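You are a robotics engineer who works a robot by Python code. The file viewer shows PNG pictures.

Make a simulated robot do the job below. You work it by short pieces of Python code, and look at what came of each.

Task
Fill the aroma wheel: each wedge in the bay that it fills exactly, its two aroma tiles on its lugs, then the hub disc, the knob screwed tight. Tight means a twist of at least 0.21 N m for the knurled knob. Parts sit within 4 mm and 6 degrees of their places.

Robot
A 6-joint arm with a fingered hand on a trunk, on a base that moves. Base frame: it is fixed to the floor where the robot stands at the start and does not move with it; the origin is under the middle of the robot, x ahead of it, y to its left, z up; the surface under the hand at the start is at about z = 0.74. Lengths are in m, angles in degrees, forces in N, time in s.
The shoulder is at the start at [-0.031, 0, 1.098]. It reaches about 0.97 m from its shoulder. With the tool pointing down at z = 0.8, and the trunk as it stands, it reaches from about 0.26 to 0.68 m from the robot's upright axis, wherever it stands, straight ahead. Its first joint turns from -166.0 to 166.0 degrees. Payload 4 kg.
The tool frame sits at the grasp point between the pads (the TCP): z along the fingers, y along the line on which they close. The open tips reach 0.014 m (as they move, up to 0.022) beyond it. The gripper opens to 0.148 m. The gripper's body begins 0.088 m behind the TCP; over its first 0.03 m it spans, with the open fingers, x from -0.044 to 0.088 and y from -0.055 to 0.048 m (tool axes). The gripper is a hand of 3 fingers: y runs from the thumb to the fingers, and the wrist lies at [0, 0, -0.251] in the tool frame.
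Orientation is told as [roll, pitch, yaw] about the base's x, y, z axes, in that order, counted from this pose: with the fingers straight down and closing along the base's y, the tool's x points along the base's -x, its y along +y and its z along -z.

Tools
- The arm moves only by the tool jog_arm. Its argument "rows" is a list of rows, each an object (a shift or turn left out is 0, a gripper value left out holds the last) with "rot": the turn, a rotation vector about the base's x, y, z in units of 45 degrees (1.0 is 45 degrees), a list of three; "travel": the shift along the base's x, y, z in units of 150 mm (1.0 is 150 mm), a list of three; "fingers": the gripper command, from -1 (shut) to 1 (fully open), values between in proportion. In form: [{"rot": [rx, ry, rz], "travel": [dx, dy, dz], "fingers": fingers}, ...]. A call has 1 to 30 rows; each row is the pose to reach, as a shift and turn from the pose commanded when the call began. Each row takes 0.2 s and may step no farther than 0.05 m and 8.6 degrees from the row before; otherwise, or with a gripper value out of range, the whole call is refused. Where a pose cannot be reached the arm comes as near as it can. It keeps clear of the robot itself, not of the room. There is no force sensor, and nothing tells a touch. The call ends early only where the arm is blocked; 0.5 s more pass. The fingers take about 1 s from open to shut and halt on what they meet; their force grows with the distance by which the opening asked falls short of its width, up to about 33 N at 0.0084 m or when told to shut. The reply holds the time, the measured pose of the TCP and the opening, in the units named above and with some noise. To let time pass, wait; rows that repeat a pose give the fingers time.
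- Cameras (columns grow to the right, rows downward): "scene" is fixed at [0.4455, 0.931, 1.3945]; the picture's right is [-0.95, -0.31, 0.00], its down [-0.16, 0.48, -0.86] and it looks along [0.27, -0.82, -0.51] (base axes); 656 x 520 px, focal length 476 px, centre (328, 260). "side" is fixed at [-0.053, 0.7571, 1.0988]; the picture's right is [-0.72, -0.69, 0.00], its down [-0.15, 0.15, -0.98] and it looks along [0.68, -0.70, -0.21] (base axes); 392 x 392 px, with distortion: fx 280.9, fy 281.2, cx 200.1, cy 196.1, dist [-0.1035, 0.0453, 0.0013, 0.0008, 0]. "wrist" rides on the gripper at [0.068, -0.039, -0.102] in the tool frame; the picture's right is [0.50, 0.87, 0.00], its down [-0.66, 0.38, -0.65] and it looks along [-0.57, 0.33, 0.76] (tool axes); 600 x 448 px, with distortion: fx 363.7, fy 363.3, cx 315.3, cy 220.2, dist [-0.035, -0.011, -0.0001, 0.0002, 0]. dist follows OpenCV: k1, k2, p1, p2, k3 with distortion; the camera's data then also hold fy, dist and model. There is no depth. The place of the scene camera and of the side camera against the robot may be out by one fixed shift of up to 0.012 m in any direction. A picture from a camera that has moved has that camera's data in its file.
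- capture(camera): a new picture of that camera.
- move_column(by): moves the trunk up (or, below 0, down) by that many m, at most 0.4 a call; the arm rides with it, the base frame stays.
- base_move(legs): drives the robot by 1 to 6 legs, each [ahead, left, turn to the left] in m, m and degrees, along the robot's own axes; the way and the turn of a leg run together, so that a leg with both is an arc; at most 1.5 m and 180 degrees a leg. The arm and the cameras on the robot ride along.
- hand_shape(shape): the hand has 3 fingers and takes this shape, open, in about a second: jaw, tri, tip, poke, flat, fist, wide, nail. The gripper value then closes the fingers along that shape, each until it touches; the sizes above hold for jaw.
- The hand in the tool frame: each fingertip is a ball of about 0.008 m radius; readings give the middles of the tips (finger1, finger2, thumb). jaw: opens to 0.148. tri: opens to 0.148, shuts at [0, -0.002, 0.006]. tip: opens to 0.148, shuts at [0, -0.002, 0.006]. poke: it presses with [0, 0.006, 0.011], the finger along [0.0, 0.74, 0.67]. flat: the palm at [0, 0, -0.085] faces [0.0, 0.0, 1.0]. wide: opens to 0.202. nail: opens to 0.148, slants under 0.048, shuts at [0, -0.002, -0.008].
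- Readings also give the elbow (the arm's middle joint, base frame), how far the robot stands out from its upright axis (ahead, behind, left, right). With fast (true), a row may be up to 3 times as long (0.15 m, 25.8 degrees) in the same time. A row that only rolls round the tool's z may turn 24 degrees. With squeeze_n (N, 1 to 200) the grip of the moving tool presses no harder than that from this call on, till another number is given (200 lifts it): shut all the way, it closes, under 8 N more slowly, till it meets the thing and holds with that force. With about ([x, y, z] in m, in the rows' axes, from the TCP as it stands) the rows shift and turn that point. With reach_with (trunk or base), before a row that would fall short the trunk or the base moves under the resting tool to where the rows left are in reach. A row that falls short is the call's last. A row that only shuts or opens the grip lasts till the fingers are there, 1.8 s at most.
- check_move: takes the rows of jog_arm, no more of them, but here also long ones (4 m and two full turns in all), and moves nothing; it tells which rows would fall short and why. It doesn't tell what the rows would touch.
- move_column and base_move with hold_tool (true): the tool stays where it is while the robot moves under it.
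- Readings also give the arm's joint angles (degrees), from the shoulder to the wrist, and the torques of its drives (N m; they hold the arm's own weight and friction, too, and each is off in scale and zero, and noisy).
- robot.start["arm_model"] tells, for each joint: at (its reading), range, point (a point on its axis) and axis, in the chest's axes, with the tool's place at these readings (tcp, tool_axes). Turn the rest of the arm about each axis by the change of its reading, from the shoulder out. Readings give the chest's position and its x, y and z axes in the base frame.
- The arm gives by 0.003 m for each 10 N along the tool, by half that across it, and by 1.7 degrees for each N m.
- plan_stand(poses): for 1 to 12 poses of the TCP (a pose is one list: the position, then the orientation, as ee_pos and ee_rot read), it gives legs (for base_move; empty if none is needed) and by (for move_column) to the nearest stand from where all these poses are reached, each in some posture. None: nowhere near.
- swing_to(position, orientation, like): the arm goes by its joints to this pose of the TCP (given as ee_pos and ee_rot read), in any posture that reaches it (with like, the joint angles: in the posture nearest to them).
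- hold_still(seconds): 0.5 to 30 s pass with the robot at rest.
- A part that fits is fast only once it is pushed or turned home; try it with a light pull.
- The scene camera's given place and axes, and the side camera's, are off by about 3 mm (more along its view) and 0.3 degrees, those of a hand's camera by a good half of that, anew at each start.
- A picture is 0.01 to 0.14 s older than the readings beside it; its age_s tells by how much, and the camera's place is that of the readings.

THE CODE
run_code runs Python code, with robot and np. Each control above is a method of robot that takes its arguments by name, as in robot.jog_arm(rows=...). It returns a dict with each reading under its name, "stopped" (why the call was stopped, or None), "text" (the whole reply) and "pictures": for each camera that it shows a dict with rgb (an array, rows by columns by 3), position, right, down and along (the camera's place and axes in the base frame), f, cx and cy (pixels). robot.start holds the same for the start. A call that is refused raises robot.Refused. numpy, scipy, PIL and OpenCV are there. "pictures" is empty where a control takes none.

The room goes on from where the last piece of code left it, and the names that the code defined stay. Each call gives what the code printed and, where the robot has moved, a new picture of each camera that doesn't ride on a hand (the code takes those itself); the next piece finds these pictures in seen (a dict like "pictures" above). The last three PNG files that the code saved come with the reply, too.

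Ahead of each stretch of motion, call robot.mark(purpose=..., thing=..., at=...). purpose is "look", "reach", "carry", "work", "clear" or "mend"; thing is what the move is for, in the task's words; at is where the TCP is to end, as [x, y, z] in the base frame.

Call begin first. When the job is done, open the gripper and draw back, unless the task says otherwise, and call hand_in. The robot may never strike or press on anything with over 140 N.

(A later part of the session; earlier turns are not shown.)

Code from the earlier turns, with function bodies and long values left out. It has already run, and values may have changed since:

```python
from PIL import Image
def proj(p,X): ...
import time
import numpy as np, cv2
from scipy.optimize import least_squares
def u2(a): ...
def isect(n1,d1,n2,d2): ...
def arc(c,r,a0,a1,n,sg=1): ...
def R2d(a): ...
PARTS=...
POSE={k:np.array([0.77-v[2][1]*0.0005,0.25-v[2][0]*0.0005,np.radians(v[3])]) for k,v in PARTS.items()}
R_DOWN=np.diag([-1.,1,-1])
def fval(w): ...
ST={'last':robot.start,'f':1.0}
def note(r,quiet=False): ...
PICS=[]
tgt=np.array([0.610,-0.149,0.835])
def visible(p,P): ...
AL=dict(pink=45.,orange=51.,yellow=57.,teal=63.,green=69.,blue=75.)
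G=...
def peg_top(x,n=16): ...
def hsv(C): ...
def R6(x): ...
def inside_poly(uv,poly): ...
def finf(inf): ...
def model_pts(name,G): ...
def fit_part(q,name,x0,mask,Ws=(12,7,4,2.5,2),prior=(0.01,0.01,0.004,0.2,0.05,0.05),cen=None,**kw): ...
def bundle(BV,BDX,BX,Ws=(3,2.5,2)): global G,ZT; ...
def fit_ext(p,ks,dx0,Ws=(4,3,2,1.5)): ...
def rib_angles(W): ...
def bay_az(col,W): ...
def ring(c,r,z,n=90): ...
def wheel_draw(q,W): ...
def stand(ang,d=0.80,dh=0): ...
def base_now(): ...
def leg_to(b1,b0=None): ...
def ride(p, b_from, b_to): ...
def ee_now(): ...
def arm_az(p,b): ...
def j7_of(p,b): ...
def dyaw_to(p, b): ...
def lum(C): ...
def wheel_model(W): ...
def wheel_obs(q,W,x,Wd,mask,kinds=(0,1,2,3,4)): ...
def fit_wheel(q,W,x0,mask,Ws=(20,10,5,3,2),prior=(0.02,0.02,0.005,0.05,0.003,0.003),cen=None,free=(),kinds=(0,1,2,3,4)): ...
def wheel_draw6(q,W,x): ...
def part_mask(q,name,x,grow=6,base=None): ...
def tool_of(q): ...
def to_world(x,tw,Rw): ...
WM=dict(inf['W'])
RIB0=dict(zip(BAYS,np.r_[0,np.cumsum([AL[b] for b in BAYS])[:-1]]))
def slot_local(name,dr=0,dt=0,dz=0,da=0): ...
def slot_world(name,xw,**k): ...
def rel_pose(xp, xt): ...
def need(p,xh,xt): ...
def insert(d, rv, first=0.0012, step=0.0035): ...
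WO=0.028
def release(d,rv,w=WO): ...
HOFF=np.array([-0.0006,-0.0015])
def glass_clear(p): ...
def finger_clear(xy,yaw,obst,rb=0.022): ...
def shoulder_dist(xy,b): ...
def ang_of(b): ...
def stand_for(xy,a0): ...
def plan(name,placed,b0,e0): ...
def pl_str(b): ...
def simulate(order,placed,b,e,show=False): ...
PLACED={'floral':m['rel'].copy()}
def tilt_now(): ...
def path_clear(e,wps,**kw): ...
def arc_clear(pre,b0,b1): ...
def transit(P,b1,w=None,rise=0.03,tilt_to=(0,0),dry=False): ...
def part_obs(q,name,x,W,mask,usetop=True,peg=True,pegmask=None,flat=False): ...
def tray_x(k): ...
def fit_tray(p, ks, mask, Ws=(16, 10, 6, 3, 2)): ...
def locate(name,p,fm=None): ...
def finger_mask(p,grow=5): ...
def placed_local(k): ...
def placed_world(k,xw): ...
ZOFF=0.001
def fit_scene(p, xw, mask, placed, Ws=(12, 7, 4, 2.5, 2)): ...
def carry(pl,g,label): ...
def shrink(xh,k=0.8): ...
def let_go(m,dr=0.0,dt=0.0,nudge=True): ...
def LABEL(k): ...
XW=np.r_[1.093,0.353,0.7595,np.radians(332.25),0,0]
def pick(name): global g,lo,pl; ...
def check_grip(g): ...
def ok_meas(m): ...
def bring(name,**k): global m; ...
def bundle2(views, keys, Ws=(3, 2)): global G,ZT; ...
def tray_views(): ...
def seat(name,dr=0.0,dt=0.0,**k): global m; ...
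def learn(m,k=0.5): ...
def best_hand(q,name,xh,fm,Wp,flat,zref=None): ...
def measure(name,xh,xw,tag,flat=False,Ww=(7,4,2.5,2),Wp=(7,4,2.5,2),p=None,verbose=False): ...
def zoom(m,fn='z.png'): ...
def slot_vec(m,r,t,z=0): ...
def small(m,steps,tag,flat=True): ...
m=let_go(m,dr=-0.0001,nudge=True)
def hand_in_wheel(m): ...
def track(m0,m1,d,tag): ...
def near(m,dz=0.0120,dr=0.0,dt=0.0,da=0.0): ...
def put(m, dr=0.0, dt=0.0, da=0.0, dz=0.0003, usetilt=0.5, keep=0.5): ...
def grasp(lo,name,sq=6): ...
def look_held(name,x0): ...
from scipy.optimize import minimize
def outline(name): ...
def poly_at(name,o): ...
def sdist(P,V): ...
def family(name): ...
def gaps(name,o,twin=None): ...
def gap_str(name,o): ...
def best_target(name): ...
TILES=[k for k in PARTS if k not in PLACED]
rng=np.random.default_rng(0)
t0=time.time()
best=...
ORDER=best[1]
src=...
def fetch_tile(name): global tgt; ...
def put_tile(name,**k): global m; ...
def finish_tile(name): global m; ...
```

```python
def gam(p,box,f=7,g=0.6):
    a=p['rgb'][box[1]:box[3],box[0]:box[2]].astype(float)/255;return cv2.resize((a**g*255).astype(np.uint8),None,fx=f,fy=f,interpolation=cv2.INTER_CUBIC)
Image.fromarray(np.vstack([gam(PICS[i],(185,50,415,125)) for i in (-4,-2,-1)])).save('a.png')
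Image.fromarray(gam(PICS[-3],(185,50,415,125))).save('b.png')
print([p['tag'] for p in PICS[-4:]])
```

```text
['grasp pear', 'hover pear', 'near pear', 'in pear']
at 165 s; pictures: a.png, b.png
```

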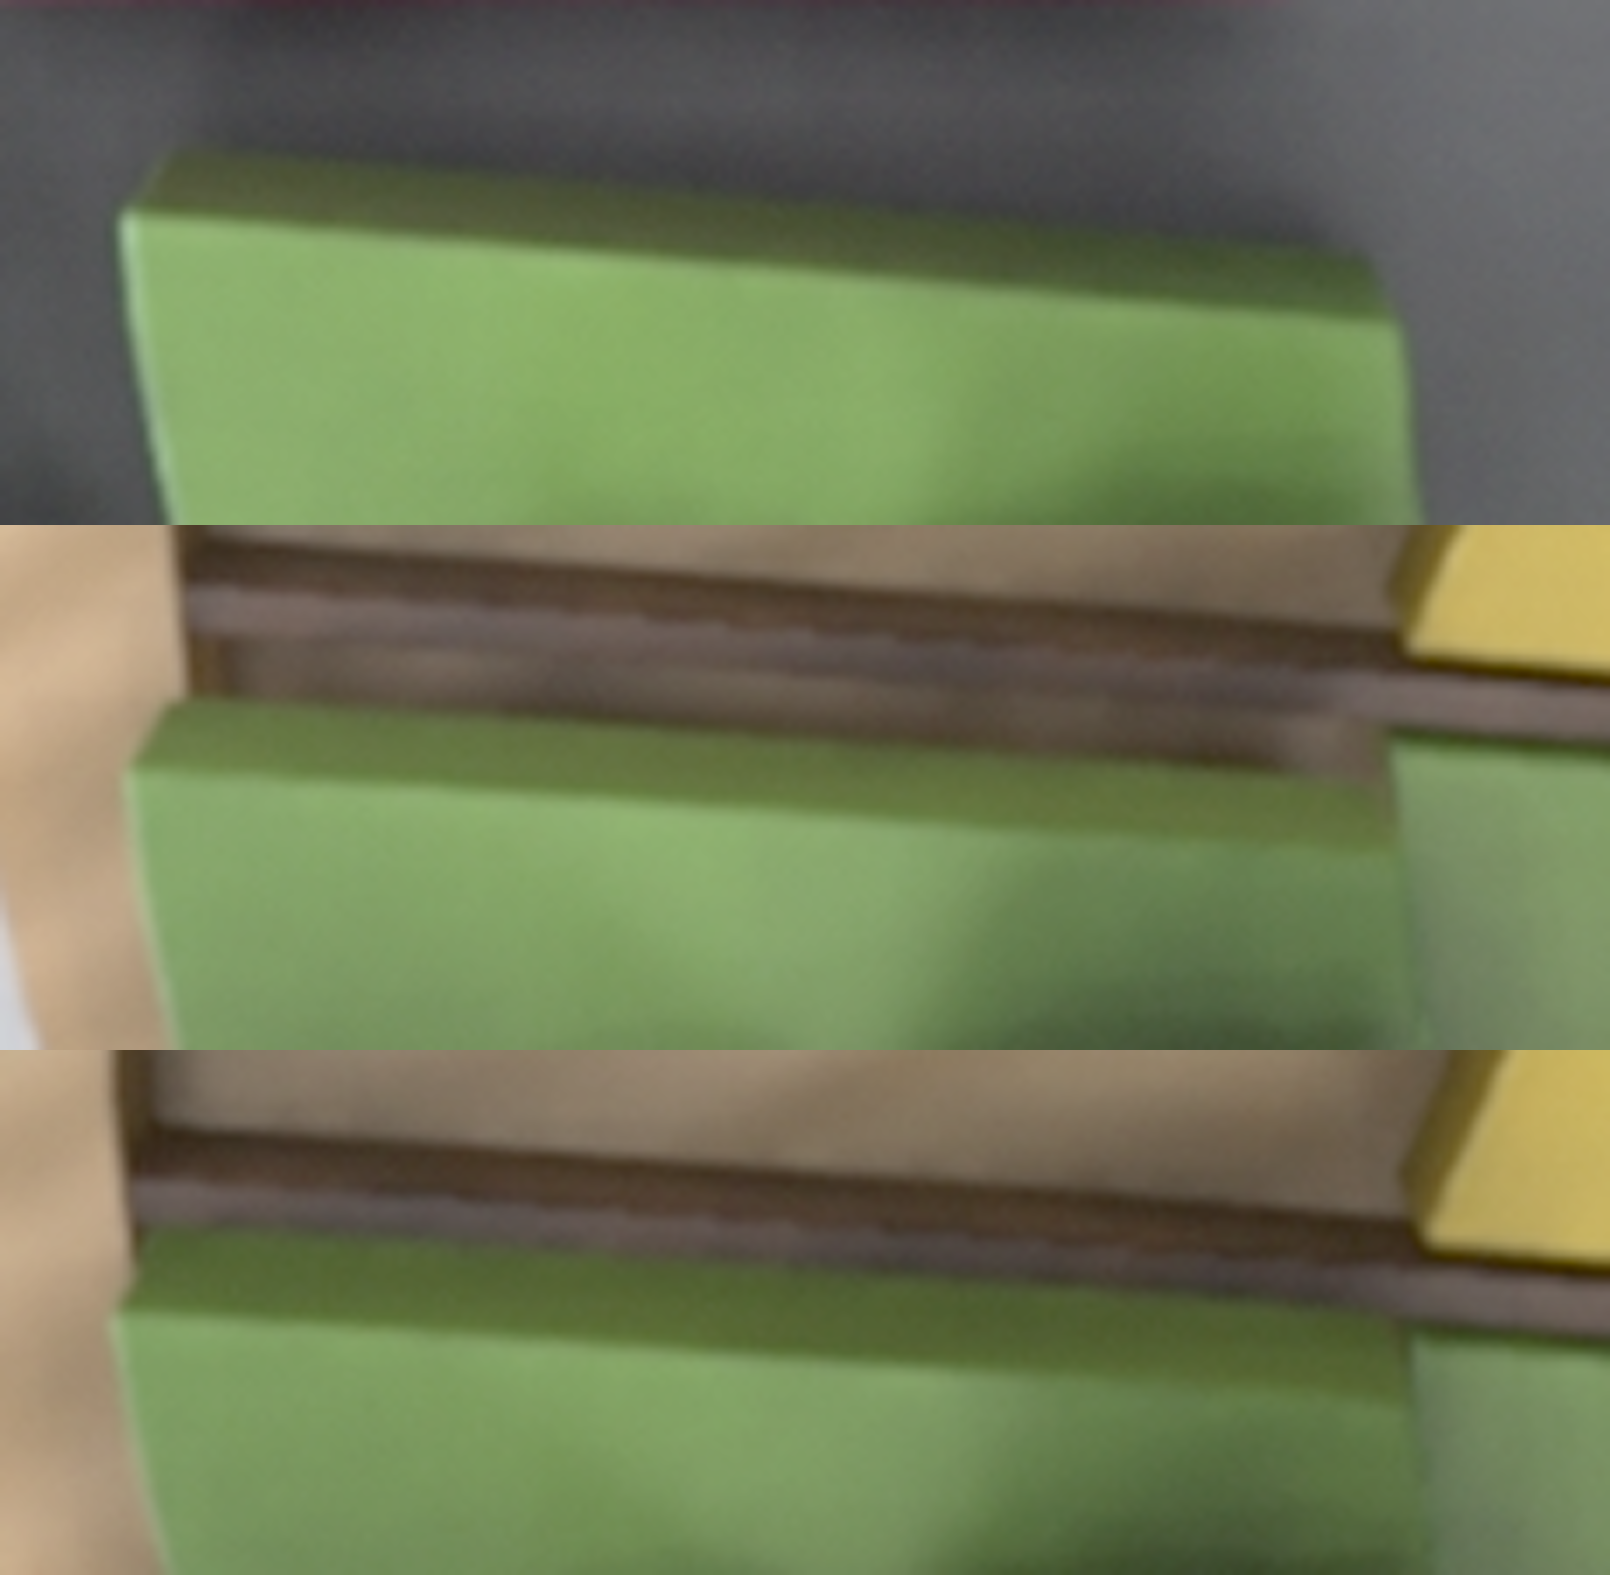

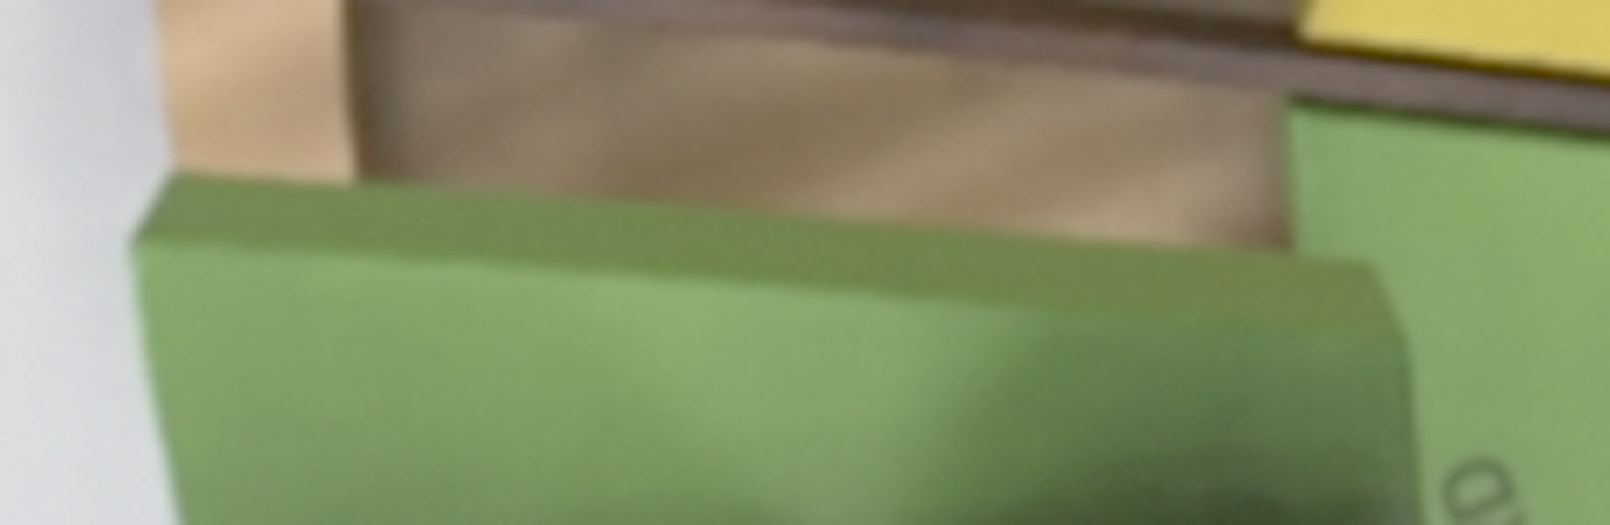

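```python
tw,_=tool_of(m['p']);robot.mark(purpose='mend',thing='PEAR tile',at=[float(tw[0]),float(tw[1]),0.78])
m0=m;m=small(m,[(0,0,2.0,0.25),(0,0,3.5,0.45),(0,0,3.5,0.45)],'mend pear');m['im'].save('a.png');print(gap_str('pear',m['rel'][[0,1,3]]))
Image.fromarray(gam(PICS[-1],(185,50,415,125))).save('b.png')
```

```text
{'stopped': None, 'time': 166.1, 'ee_pos': [0.9839, 0.3919, 0.7825], 'ee_rot': [0.6, 1.0, -151.6], 'grip_width': 0.0074, 'robot x, y, heading': [0.3986, 0.6519, -51.2]}
 j [-25.9, 59.7, 0.0, 58.2, -4.3, 53.1, 38.6] tq [-5.46, -21.84, 0.37, -5.37, 0.24, 0.1, 0.34] tips [[0.0094, 0.0069, 0.0054], [-0.0103, 0.0056, 0.0052], [-0.0001, -0.009, 0.0048]]
mend pear | hand xyz [ -0.07   0.92 -19.04] yaw -48.03 tilt [-2.51  3.21] n 51 inl 51 med 0.11 sd [0.1  0.06 0.14] [0.13 0.16 0.17]
  wheel xyz [1093.91  354.12  760.01] yaw 332.29 tilt [ 0.22 -0.06] n 214 inl 214 med 0.06 sd [0.05 0.06 0.1 ] [0.03 0.04 0.05] nw 83
  others {'floral': [0.7, 0.4, -0.2, 47.0], 'citrus': [0.6, -0.7, -0.0, 32.0], 'orchard': [0.1, -0.3, -0.1, 44.0], 'mineral': [0.2, 0.1, -0.2, 8.0]}
  IN SLOT (r,t,z,yaw,tilts) [ 0.35  0.37  3.6  -0.12 -4.18  1.5 ]
{'wedge': 0.25, 'rib': 1.37, 'rim': 0.31}
at 166 s; pictures: scene, side, a.png, b.png
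```

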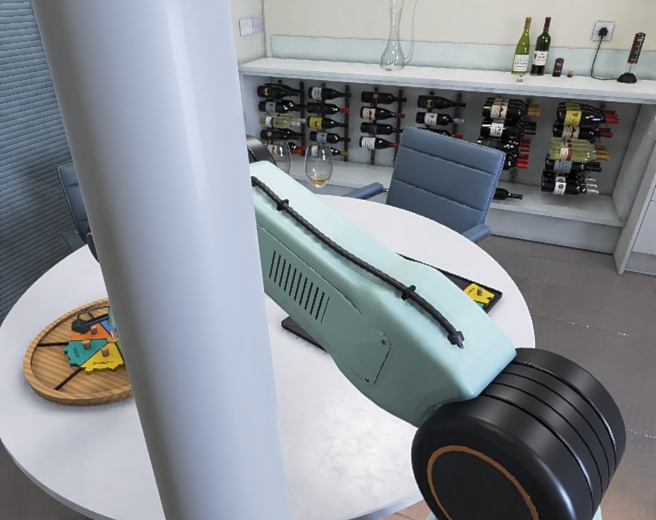

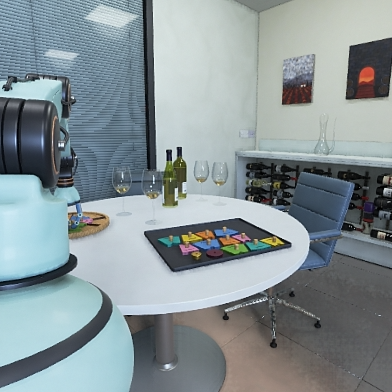

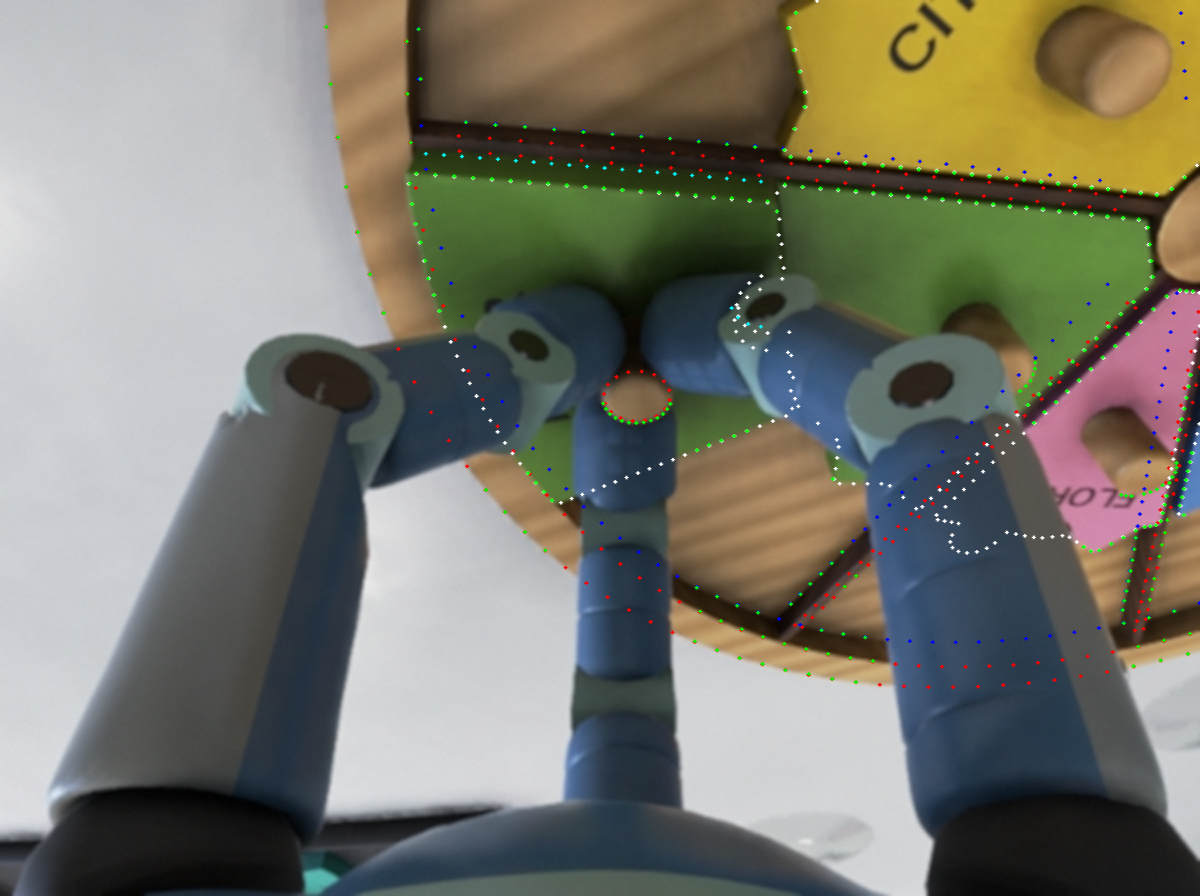

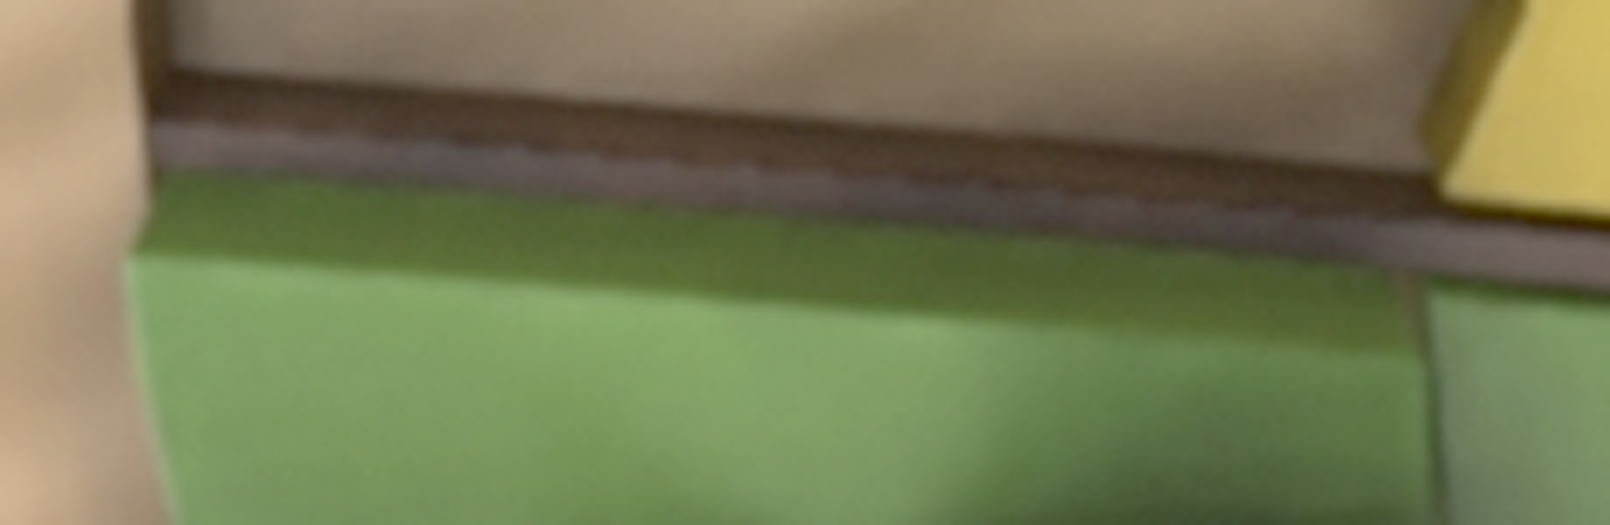

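```python
m=small(m,[(0,0.9,0.5),(0,0.9,0.5),(0,0.9,-1.5),(0,0.7,-3.3),(0,0.7,-3.3)],'mend pear');m['im'].save('a.png');print(gap_str('pear',m['rel'][[0,1,3]]))
Image.fromarray(gam(PICS[-1],(185,50,415,125))).save('b.png')
```

```text
{'stopped': None, 'time': 167.2, 'ee_pos': [0.984, 0.3915, 0.7807], 'ee_rot': [0.6, 1.0, -151.6], 'grip_width': 0.0078, 'robot x, y, heading': [0.3986, 0.652, -51.2]}
 j [-25.8, 60.1, 0.0, 57.7, -4.3, 53.1, 38.5] tq [-3.18, -23.16, 0.16, -6.07, -0.12, -0.02, 0.3] tips [[0.0108, 0.0062, 0.0058], [-0.0103, 0.0056, 0.0052], [-0.0001, -0.009, 0.0048]]
mend pear | hand xyz [ -0.15   0.79 -18.85] yaw -47.20 tilt [-1.01  1.65] n 52 inl 51 med 0.10 sd [0.08 0.05 0.13] [0.11 0.14 0.17]
  wheel xyz [1092.91  353.33  759.86] yaw 332.24 tilt [ 0.19 -0.03] n 207 inl 206 med 0.07 sd [0.05 0.06 0.1 ] [0.03 0.04 0.05] nw 83
  others {'floral': [0.7, 0.5, -0.2, 43.0], 'citrus': [0.6, -0.7, 0.0, 32.0], 'orchard': [0.1, -0.3, -0.1, 43.0], 'mineral': [0.2, 0.1, -0.2, 6.0]}
  IN SLOT (r,t,z,yaw,tilts) [-0.    0.5   1.42  0.72 -1.98  1.49]
{'wedge': 0.37, 'rib': 1.23, 'rim': 0.57}
at 167 s; pictures: scene, side, a.png, b.png
```

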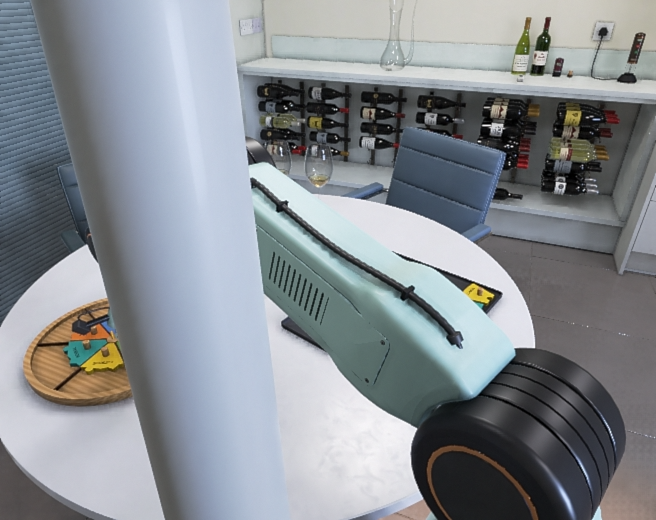

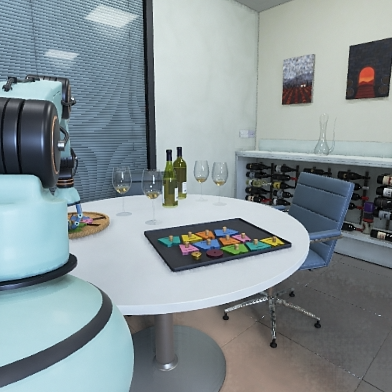

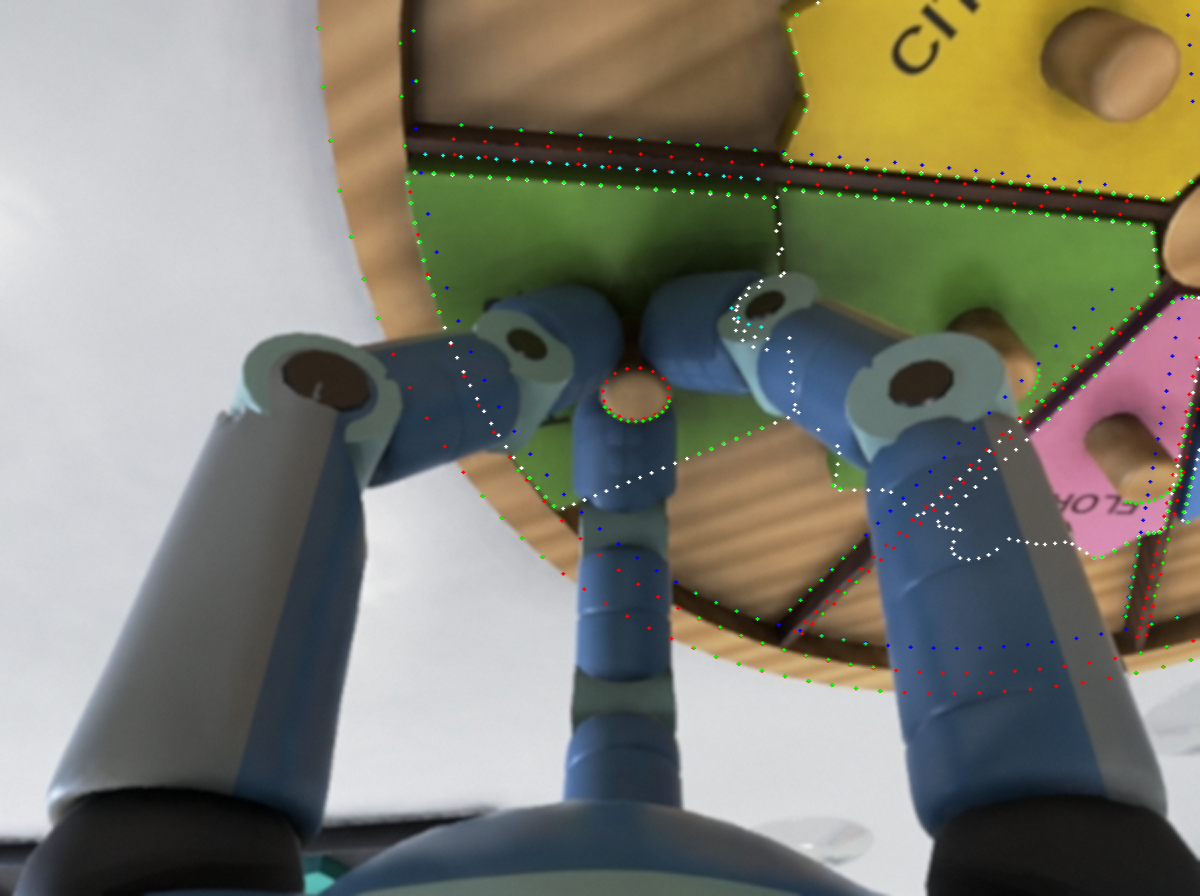

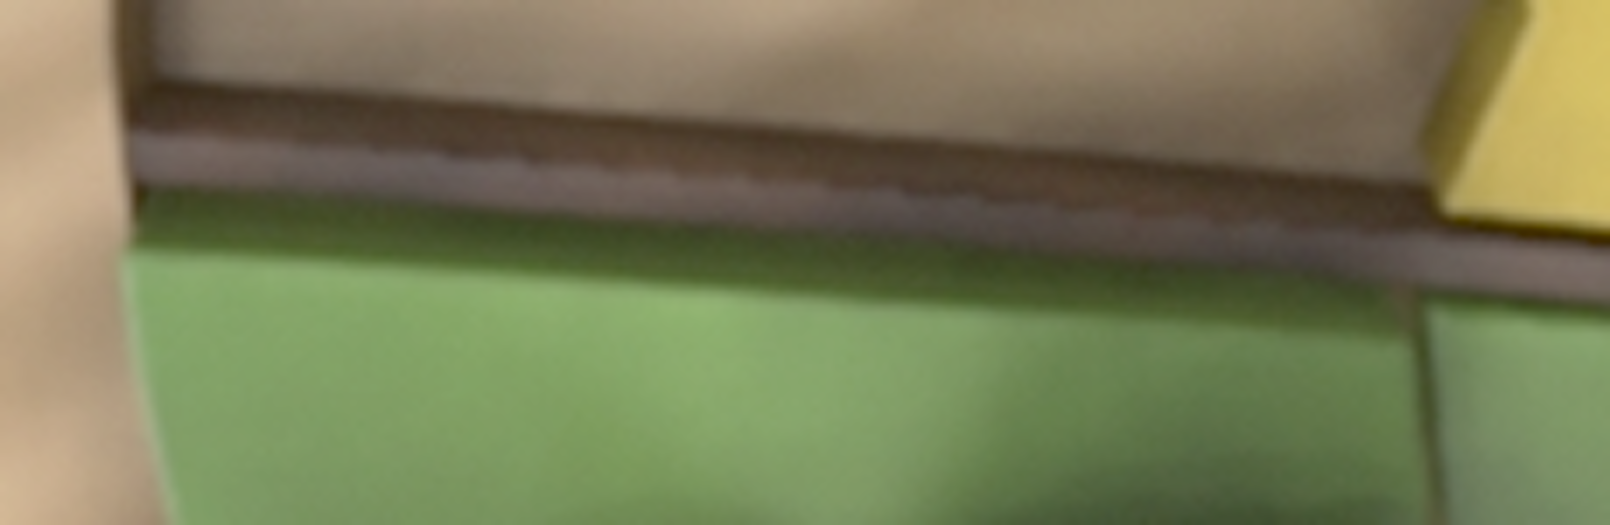

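```python
tw,_=tool_of(m['p']);robot.mark(purpose='clear',thing='PEAR tile',at=[float(a) for a in tw])
row={'travel':list(slot_vec(m,0,-0.1,-0.5)/0.15),'rot':[0,0,-0.6/45],'fingers':-1.0}
note(robot.jog_arm(rows=[row,dict(row),dict(row,fingers=fval(WO)),dict(row,fingers=fval(WO))]));ST['f']=fval(WO)
m=measure('pear',m['xh'],m['xw'],'released pear',flat=True,Wp=(12,7,4,2.5,2));m['im'].save('a.png')
def flat_seat(m,z=-0.0002):
    name=m['name'];rel=m['rel'];p=m['p'];x0=slot_world(name,m['xw'],dr=rel[0]/1000,dt=rel[1]/1000,da=rel[3],dz=ZOFF+z);fm=finger_mask(p)
    x,i=fit_part(p,name,x0,fm,Ws=(4,3,2),prior=(0.003,0.003,0.00002,0.05,0.0003,0.0003),flat=True)
    return rel_pose(x,slot_world(name,m['xw'],dz=ZOFF)),i
for z in (0,-0.0005,-0.001):
    r_,i=flat_seat(m,z);print(np.round(r_,2),finf(i),gap_str('pear',r_[[0,1,3]]))
Image.fromarray(gam(PICS[-1],(185,50,475,285),5)).save('b.png')
```

```text
{'stopped': None, 'time': 168.9, 'ee_pos': [0.9837, 0.3922, 0.7796], 'ee_rot': [0.6, 1.0, -152.1], 'grip_width': 0.0281, 'robot x, y, heading': [0.3986, 0.6519, -51.2]}
 j [-25.8, 60.2, 0.0, 57.7, -4.3, 53.0, 39.0] tq [-3.39, -23.22, 0.48, -5.95, -0.14, -0.03, 0.29] tips [[0.019, 0.0104, 0.0056], [-0.0181, 0.0111, 0.0061], [0.0001, -0.022, 0.0055]]
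released pear | hand xyz [  0.1   0.7 -19.7] yaw -45.89 tilt [-0.31 -0.84] n 57 inl 55 med 0.09 sd [0.08 0.05 0.13] [0.09 0.13 0.15]
  wheel xyz [1091.92  353.82  760.25] yaw 332.29 tilt [ 0.12 -0.  ] n 189 inl 186 med 0.07 sd [0.06 0.06 0.11] [0.03 0.05 0.05] nw 83
  others {'floral': [0.7, 0.5, -0.2, 35.0], 'citrus': [0.6, -0.8, -0.1, 31.0], 'orchard': [-0.0, -0.3, -0.0, 40.0]}
  IN SLOT (r,t,z,yaw,tilts) [-0.04  0.9  -0.55  1.49  0.33  0.35]
[-0.21  0.62 -0.01  1.47 -0.    0.01] n 56 inl 49 med 0.23 sd [0.05 0.05 0.03] [0.09 0.02 0.02] {'wedge': -0.17, 'rib': 1.02, 'rim': 0.39}
[-0.08  0.86 -0.5   1.33  0.    0.  ] n 57 inl 55 med 0.14 sd [0.04 0.04 0.02] [0.07 0.02 0.02] {'wedge': 0.02, 'rib': 1.33, 'rim': 0.4}
[ 0.06  1.06 -0.99  1.23  0.    0.  ] n 56 inl 51 med 0.12 sd [0.04 0.04 0.03] [0.08 0.02 0.02] {'wedge': 0.19, 'rib': 1.59, 'rim': 0.37}
at 169 s; pictures: scene, side, a.png, b.png
```

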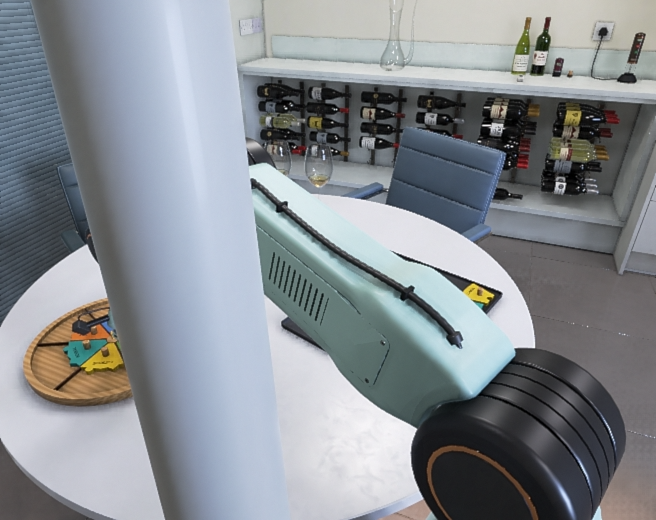

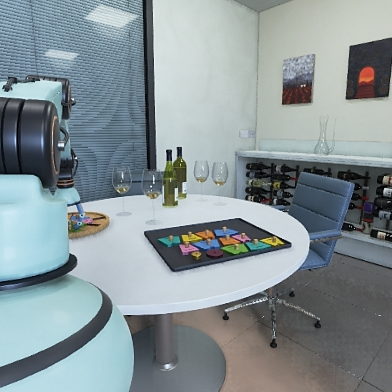

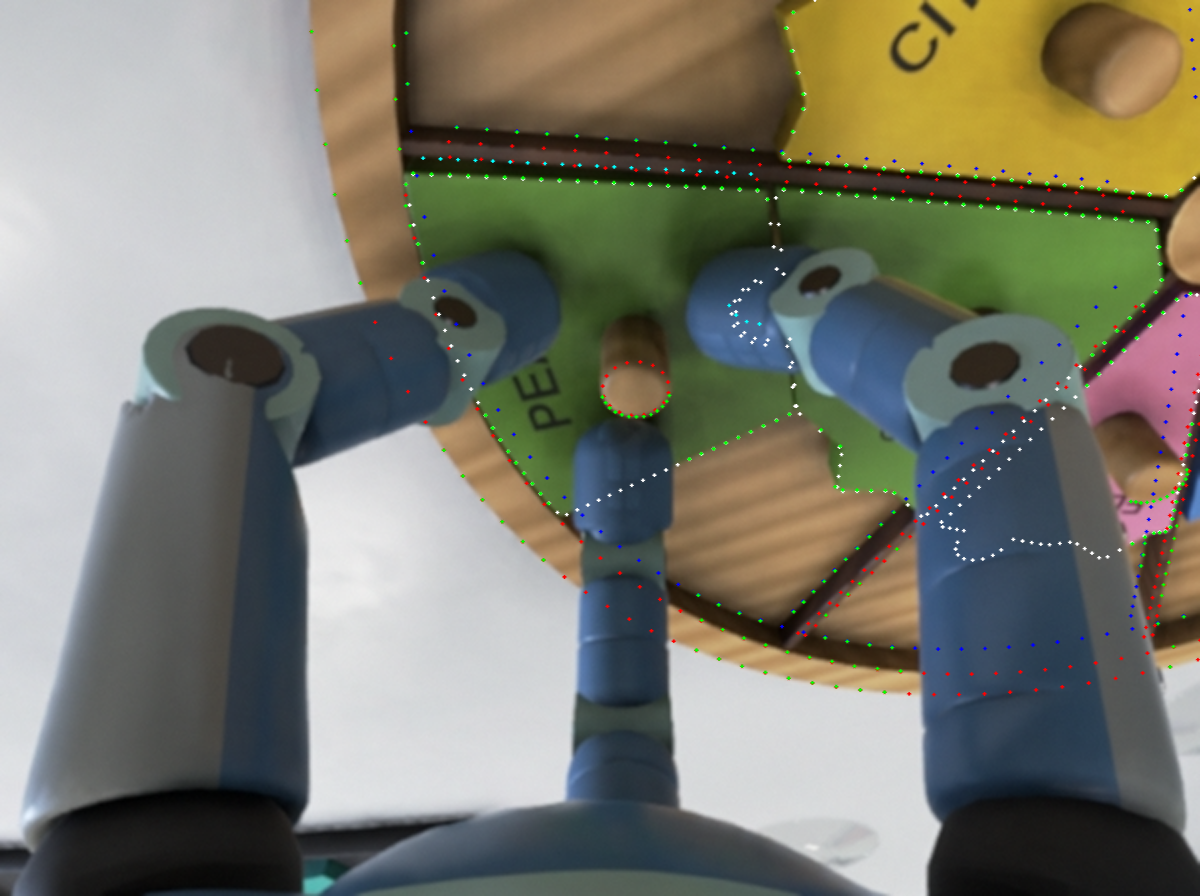

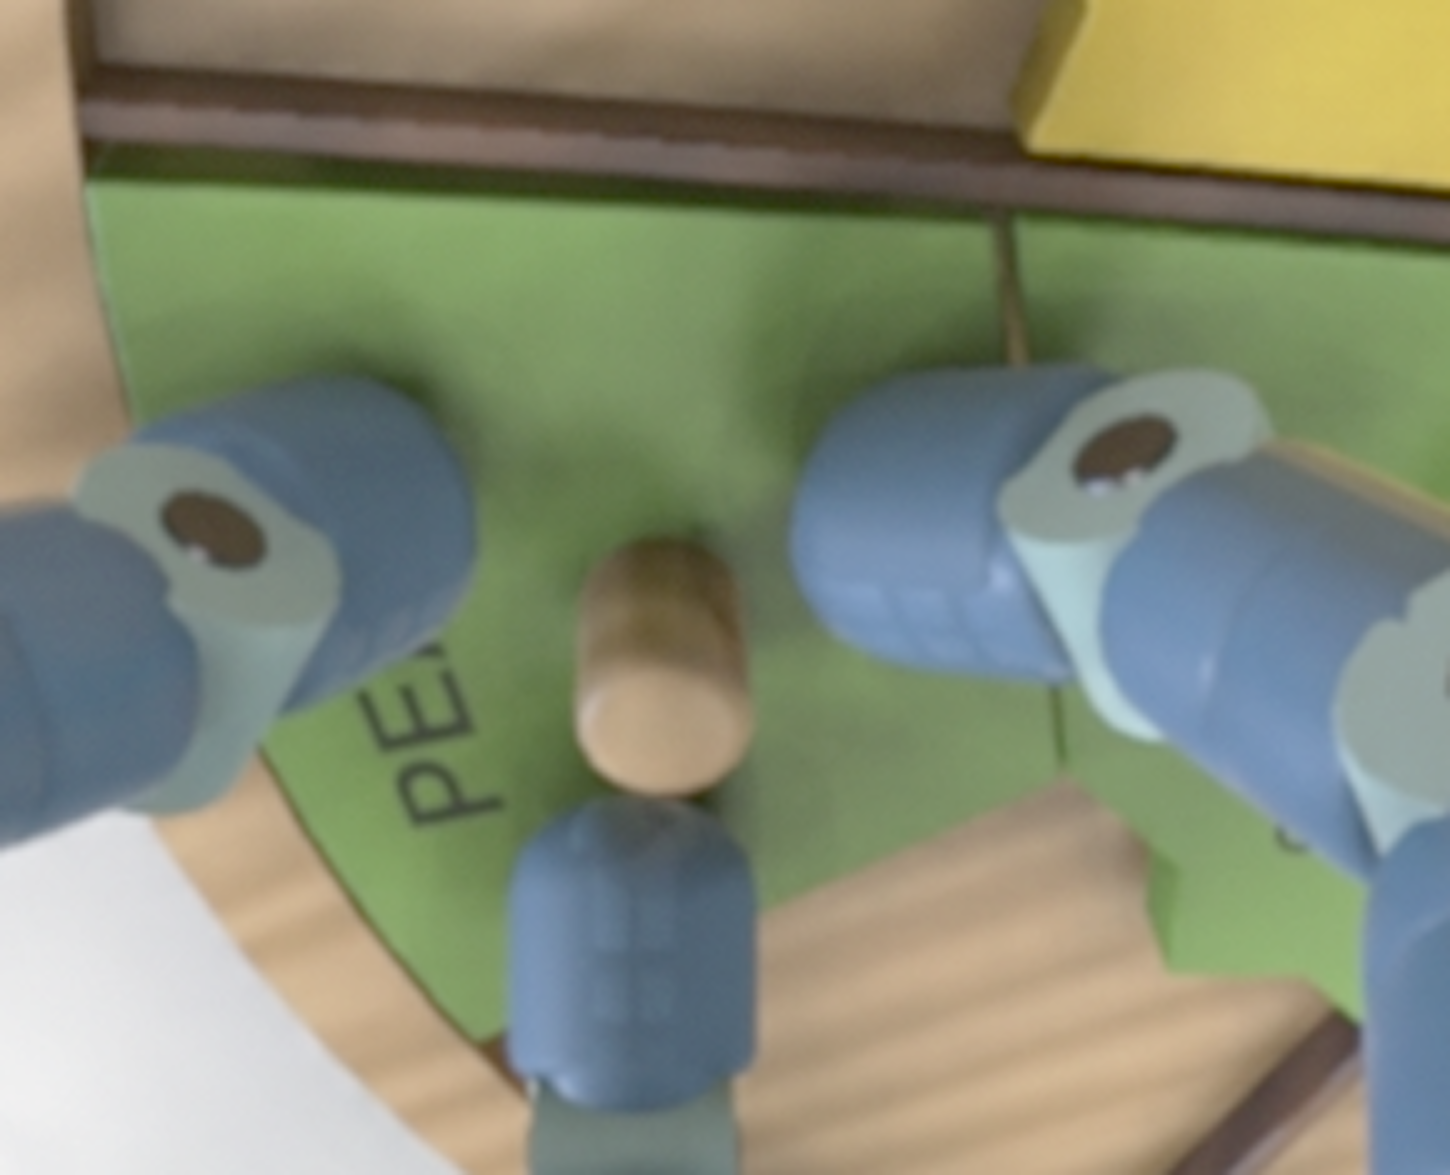

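```python
src=r'''
def flat_seat(m,z=-0.0004):
    name=m['name'];rel=m['rel'];p=m['p'];x0=slot_world(name,m['xw'],dr=rel[0]/1000,dt=rel[1]/1000,da=rel[3],dz=ZOFF+z);fm=finger_mask(p)
    x,i=fit_part(p,name,x0,fm,Ws=(4,3,2),prior=(0.003,0.003,0.00002,0.05,0.0003,0.0003),flat=True)
    return rel_pose(x,slot_world(name,m['xw'],dz=ZOFF)),i
def twin_room(name,o):
    t=family(name)[1];old=PLACED.get(name);PLACED[name]=np.array([o[0],o[1],0,o[2],0,0.]);ot=best_target(t);g=min(v.min() for v in gaps(t,ot).values())
    if old is None: del PLACED[name]
    else: PLACED[name]=old
    return g
def nudge_peg(m,finger,push):
    name=m['name'];tw,Rw=tool_of(m['p']);tip=(R_DOWN@np.array(ST['last']['fingertips'][finger]))[:2]+HOFF
    v=m['xh'][:2]-tip;L=np.linalg.norm(v);u=Rw@np.r_[v/L,0];u[2]=0;s=L-0.0127+push;print('nudge',np.round(s*1000,1),'azimuth %.0f'%np.degrees(np.arctan2(u[1],u[0])))
    rows=[{'travel':list((u*a+[0,0,0.0006])/0.15),'fingers':ST['f']} for a in (s*0.45,s-0.0018,s-0.0007,s,s)]
    note(robot.jog_arm(rows=rows,squeeze_n=4));xh=m['xh'].copy();xh[:2]-=v/L*(s-push)
    m1=measure(name,xh,m['xw'],'nudged '+name,flat=True,Wp=(12,7,4,2.5,2));m1['back']=-u*0.003;return m1
'''
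open('mot.py','a').write(src); exec(src)
r_,i=flat_seat(m);print('room for twin',twin_room('pear',r_[[0,1,3]]))
robot.mark(purpose='mend',thing='PEAR tile',at=[float(tw[0])+0.004,float(tw[1])+0.007,0.78])
m=nudge_peg(m,1,0.0015);m['im'].save('a.png')
r_,i=flat_seat(m);print(np.round(r_,2),finf(i),gap_str('pear',r_[[0,1,3]]),'room for twin',twin_room('pear',r_[[0,1,3]]))
```

```text
room for twin -0.010802877110960129
nudge 8.3 azimuth 55
{'stopped': None, 'time': 170.0, 'ee_pos': [0.9895, 0.399, 0.7797], 'ee_rot': [0.6, 1.0, -152.1], 'grip_width': 0.0282, 'robot x, y, heading': [0.3986, 0.6519, -51.2]}
 j [-26.6, 60.5, 0.0, 57.3, -4.4, 53.3, 39.8] tq [-3.62, -23.03, 0.23, -6.06, 0.03, -0.09, 0.24] tips [[0.019, 0.0104, 0.0056], [-0.0201, 0.0109, 0.006], [0.0001, -0.022, 0.0055]]
nudged pear | hand xyz [  7.05   4.82 -20.4 ] yaw -46.15 tilt [-0.42 -0.97] n 52 inl 51 med 0.11 sd [0.12 0.06 0.16] [0.13 0.16 0.19]
  wheel xyz [1091.49  354.93  759.16] yaw 332.27 tilt [ 0.29 -0.01] n 210 inl 208 med 0.07 sd [0.06 0.06 0.09] [0.03 0.05 0.05] nw 85
  others {'floral': [0.7, 0.5, -0.2, 38.0], 'citrus': [0.6, -0.8, -0.0, 37.0], 'orchard': [-0.1, -0.2, 0.1, 39.0], 'mineral': [0.2, 0.1, -0.2, 11.0]}
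  IN SLOT (r,t,z,yaw,tilts) [-0.15  0.41 -0.91  1.2   0.37  0.17]
[-0.31  0.1  -0.41  1.16  0.    0.  ] n 53 inl 50 med 0.14 sd [0.04 0.05 0.02] [0.1  0.02 0.02] {'wedge': -0.13, 'rib': 0.6, 'rim': 0.51} room for twin 0.525252418189644
at 170 s; pictures: scene, side, a.png
```

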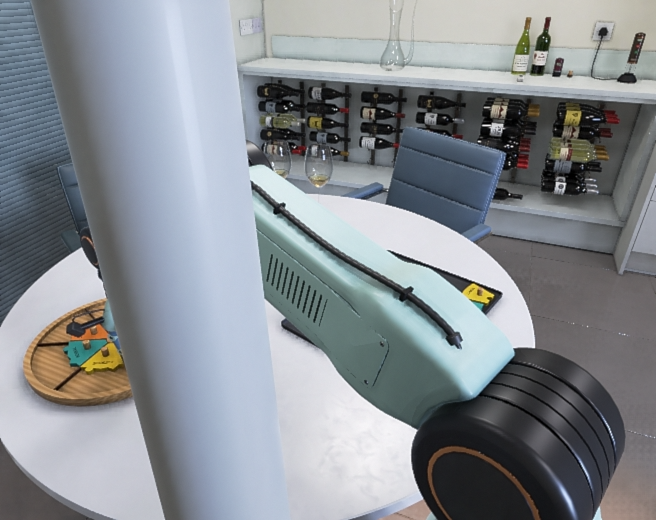

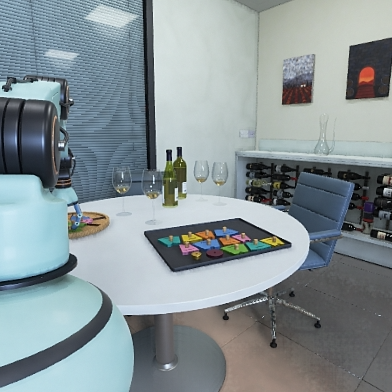

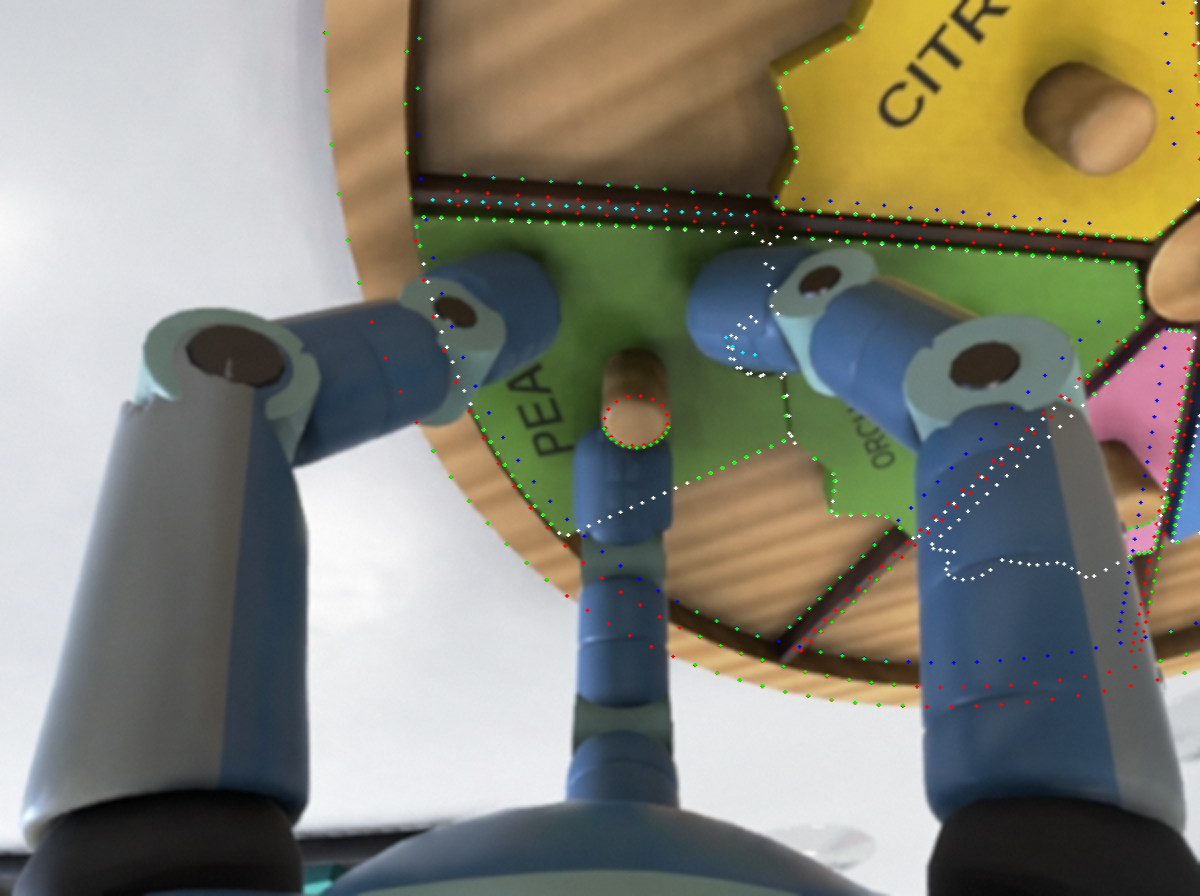

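```python
PLACED['pear']=r_.copy();BACK=m['back']
SEQ=['floral','stone','citrus','herbal','orchard','mineral','pear']
def wheel_views():
    V={};done=[]
    for i,p in enumerate(PICS):
        if i<8 or p['read']['ee_pos'][0]<0.93: continue
        tg=p['tag'].split();nm=tg[-1];fm=finger_mask(p,6)
        if tg[0]=='nudged' or (tg[0]=='released' and nm not in('floral','pear')):
            V[i]=(fm,SEQ[:SEQ.index(nm)+1])
        elif tg[0] in('hover','near') or (tg[0]=='released'):
            cv2.ellipse(fm,(310,150),(135,135),0,0,360,255,-1);V[i]=(fm,SEQ[:SEQ.index(nm)])
    return V
def wheel_bundle(V,wk=('Ri','Ro','df','dr','t'),Ws=(2.5,2)):
    global ZOFF
    ids=list(V);nm=sorted({k for v in V.values() for k in v[1]});X={}
    for i in ids:
        p=PICS[i]
        if 'xw' not in p: p['xw']=fit_scene(p,XW,V[i][0],V[i][1],Ws=(14,7,3,2))[0]
        X[i]=p['xw']
    for Wd in Ws:
        ow={};op={}
        for i in ids:
            p=PICS[i];mask,ks=V[i];pm=mask.copy();mk=mask
            for k in ks:
                x=placed_world(k,X[i]);mk=part_mask(p,k,x,1,mk);A=np.vstack([peg_top(x)[0],peg_top(x)[0]-[0,0,0.016]])
                if visible(p,A).all(): h=cv2.convexHull(np.round(proj(p,A)).astype(np.int32));cv2.fillConvexPoly(pm,h,255);cv2.polylines(pm,[h],True,255,7)
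            ow[i]=wheel_obs(p,WM,X[i],Wd,cv2.bitwise_or(mk,pm))
            for k in ks:
                x=placed_world(k,X[i])
                if visible(p,model_pts(k,G)[0]@R6(x).T+x[:3]).sum()<20: continue
                o=part_obs(p,k,x,Wd,pm,flat=True,pegmask=mask)
                if len(o[0])>=6: op[i,k]=o
        a=len(wk)+1;b=a+3*len(nm);LL={k:model_pts(k,G)[0] for k in nm}
        x0=np.r_[[WM[k] for k in wk],WM['df']+G['th']+ZOFF,np.concatenate([PLACED[k][[0,1,3]] for k in nm]),np.concatenate([X[i] for i in ids])]
        sp=[]
        def res(x,build=False):
            W=dict(WM,**dict(zip(wk,x)));WL=wheel_model(W)[0];out=[];PL={}
            for j,k in enumerate(nm):
                o=x[a+3*j:a+3*j+3];s=slot_local(k,dr=o[0]/1000,dt=o[1]/1000,da=o[2]);P=LL[k].copy();P[:,:2]=P[:,:2]@R2d(s[3]).T+s[:2];P[:,2]+=x[a-1];PL[k]=P
            for n,i in enumerate(ids):
                y=x[b+6*n:b+6*n+6];R=R6(y)
                for k,(I,E,m_,con,w),L in [(None,ow[i],WL)]+[(k,op[i,k],PL[k]) for k in nm if (i,k) in op]:
                    out.append((((proj(PICS[i],L[I]@R.T+y[:3])-E)*m_).sum(1)+G['eb']*con)*w)
                out.append(y[4:]/0.004*0.3)
            return np.concatenate(out)
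        s=least_squares(res,x0,loss='cauchy',f_scale=0.3,x_scale=np.r_[[1e-3]*a,[1,1,1]*len(nm),([1e-3]*3+[0.01]*3)*len(ids)],max_nfev=8);x=s.x
        WM.update(zip(wk,x));ZOFF=x[a-1]-WM['df']-G['th']
        for j,k in enumerate(nm): PLACED[k][[0,1,3]]=x[a+3*j:a+3*j+3]
        for n,i in enumerate(ids): X[i]=PICS[i]['xw']=x[b+6*n:b+6*n+6]
        sd=np.sqrt(np.diag(np.linalg.pinv(s.jac.T@s.jac)))*0.2
        print(np.median(abs(s.fun)),len(s.fun),{k:round(float(WM[k])*1000,2) for k in wk},'top',round(x[a-1]*1000,2),np.round(sd[:a]*1000,2))
    for k in nm: print(k,np.round(PLACED[k][[0,1,3]],2))
WMold=dict(WM);Zold=ZOFF;PLold={k:v.copy() for k,v in PLACED.items()}
t0=time.time();V=wheel_views();print(len(V));wheel_bundle(V);print(time.time()-t0)
```

```text
22
0.07743944518632331 4492 {'Ri': 150.47, 'Ro': 162.58, 'df': -9.16, 'dr': -1.57, 't': 1.42} top 0.57 [0.04 0.05 0.02 0.04 0.01 0.03]
0.07660754932644978 4480 {'Ri': 150.58, 'Ro': 162.7, 'df': -9.16, 'dr': -1.57, 't': 1.42} top 0.61 [0.04 0.05 0.02 0.04 0.01 0.03]
citrus [ 0.75 -0.75 -0.05]
floral [ 0.74  0.53 -0.17]
herbal [-0.26 -0.16  0.03]
mineral [ 0.31  0.21 -0.17]
orchard [ 0.06 -0.37 -0.05]
pear [-0.21 -0.12  1.13]
stone [-0.62 -0.22 -0.01]
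69.1159279346466
at 170 s; pictures: none, as the robot has not moved
```

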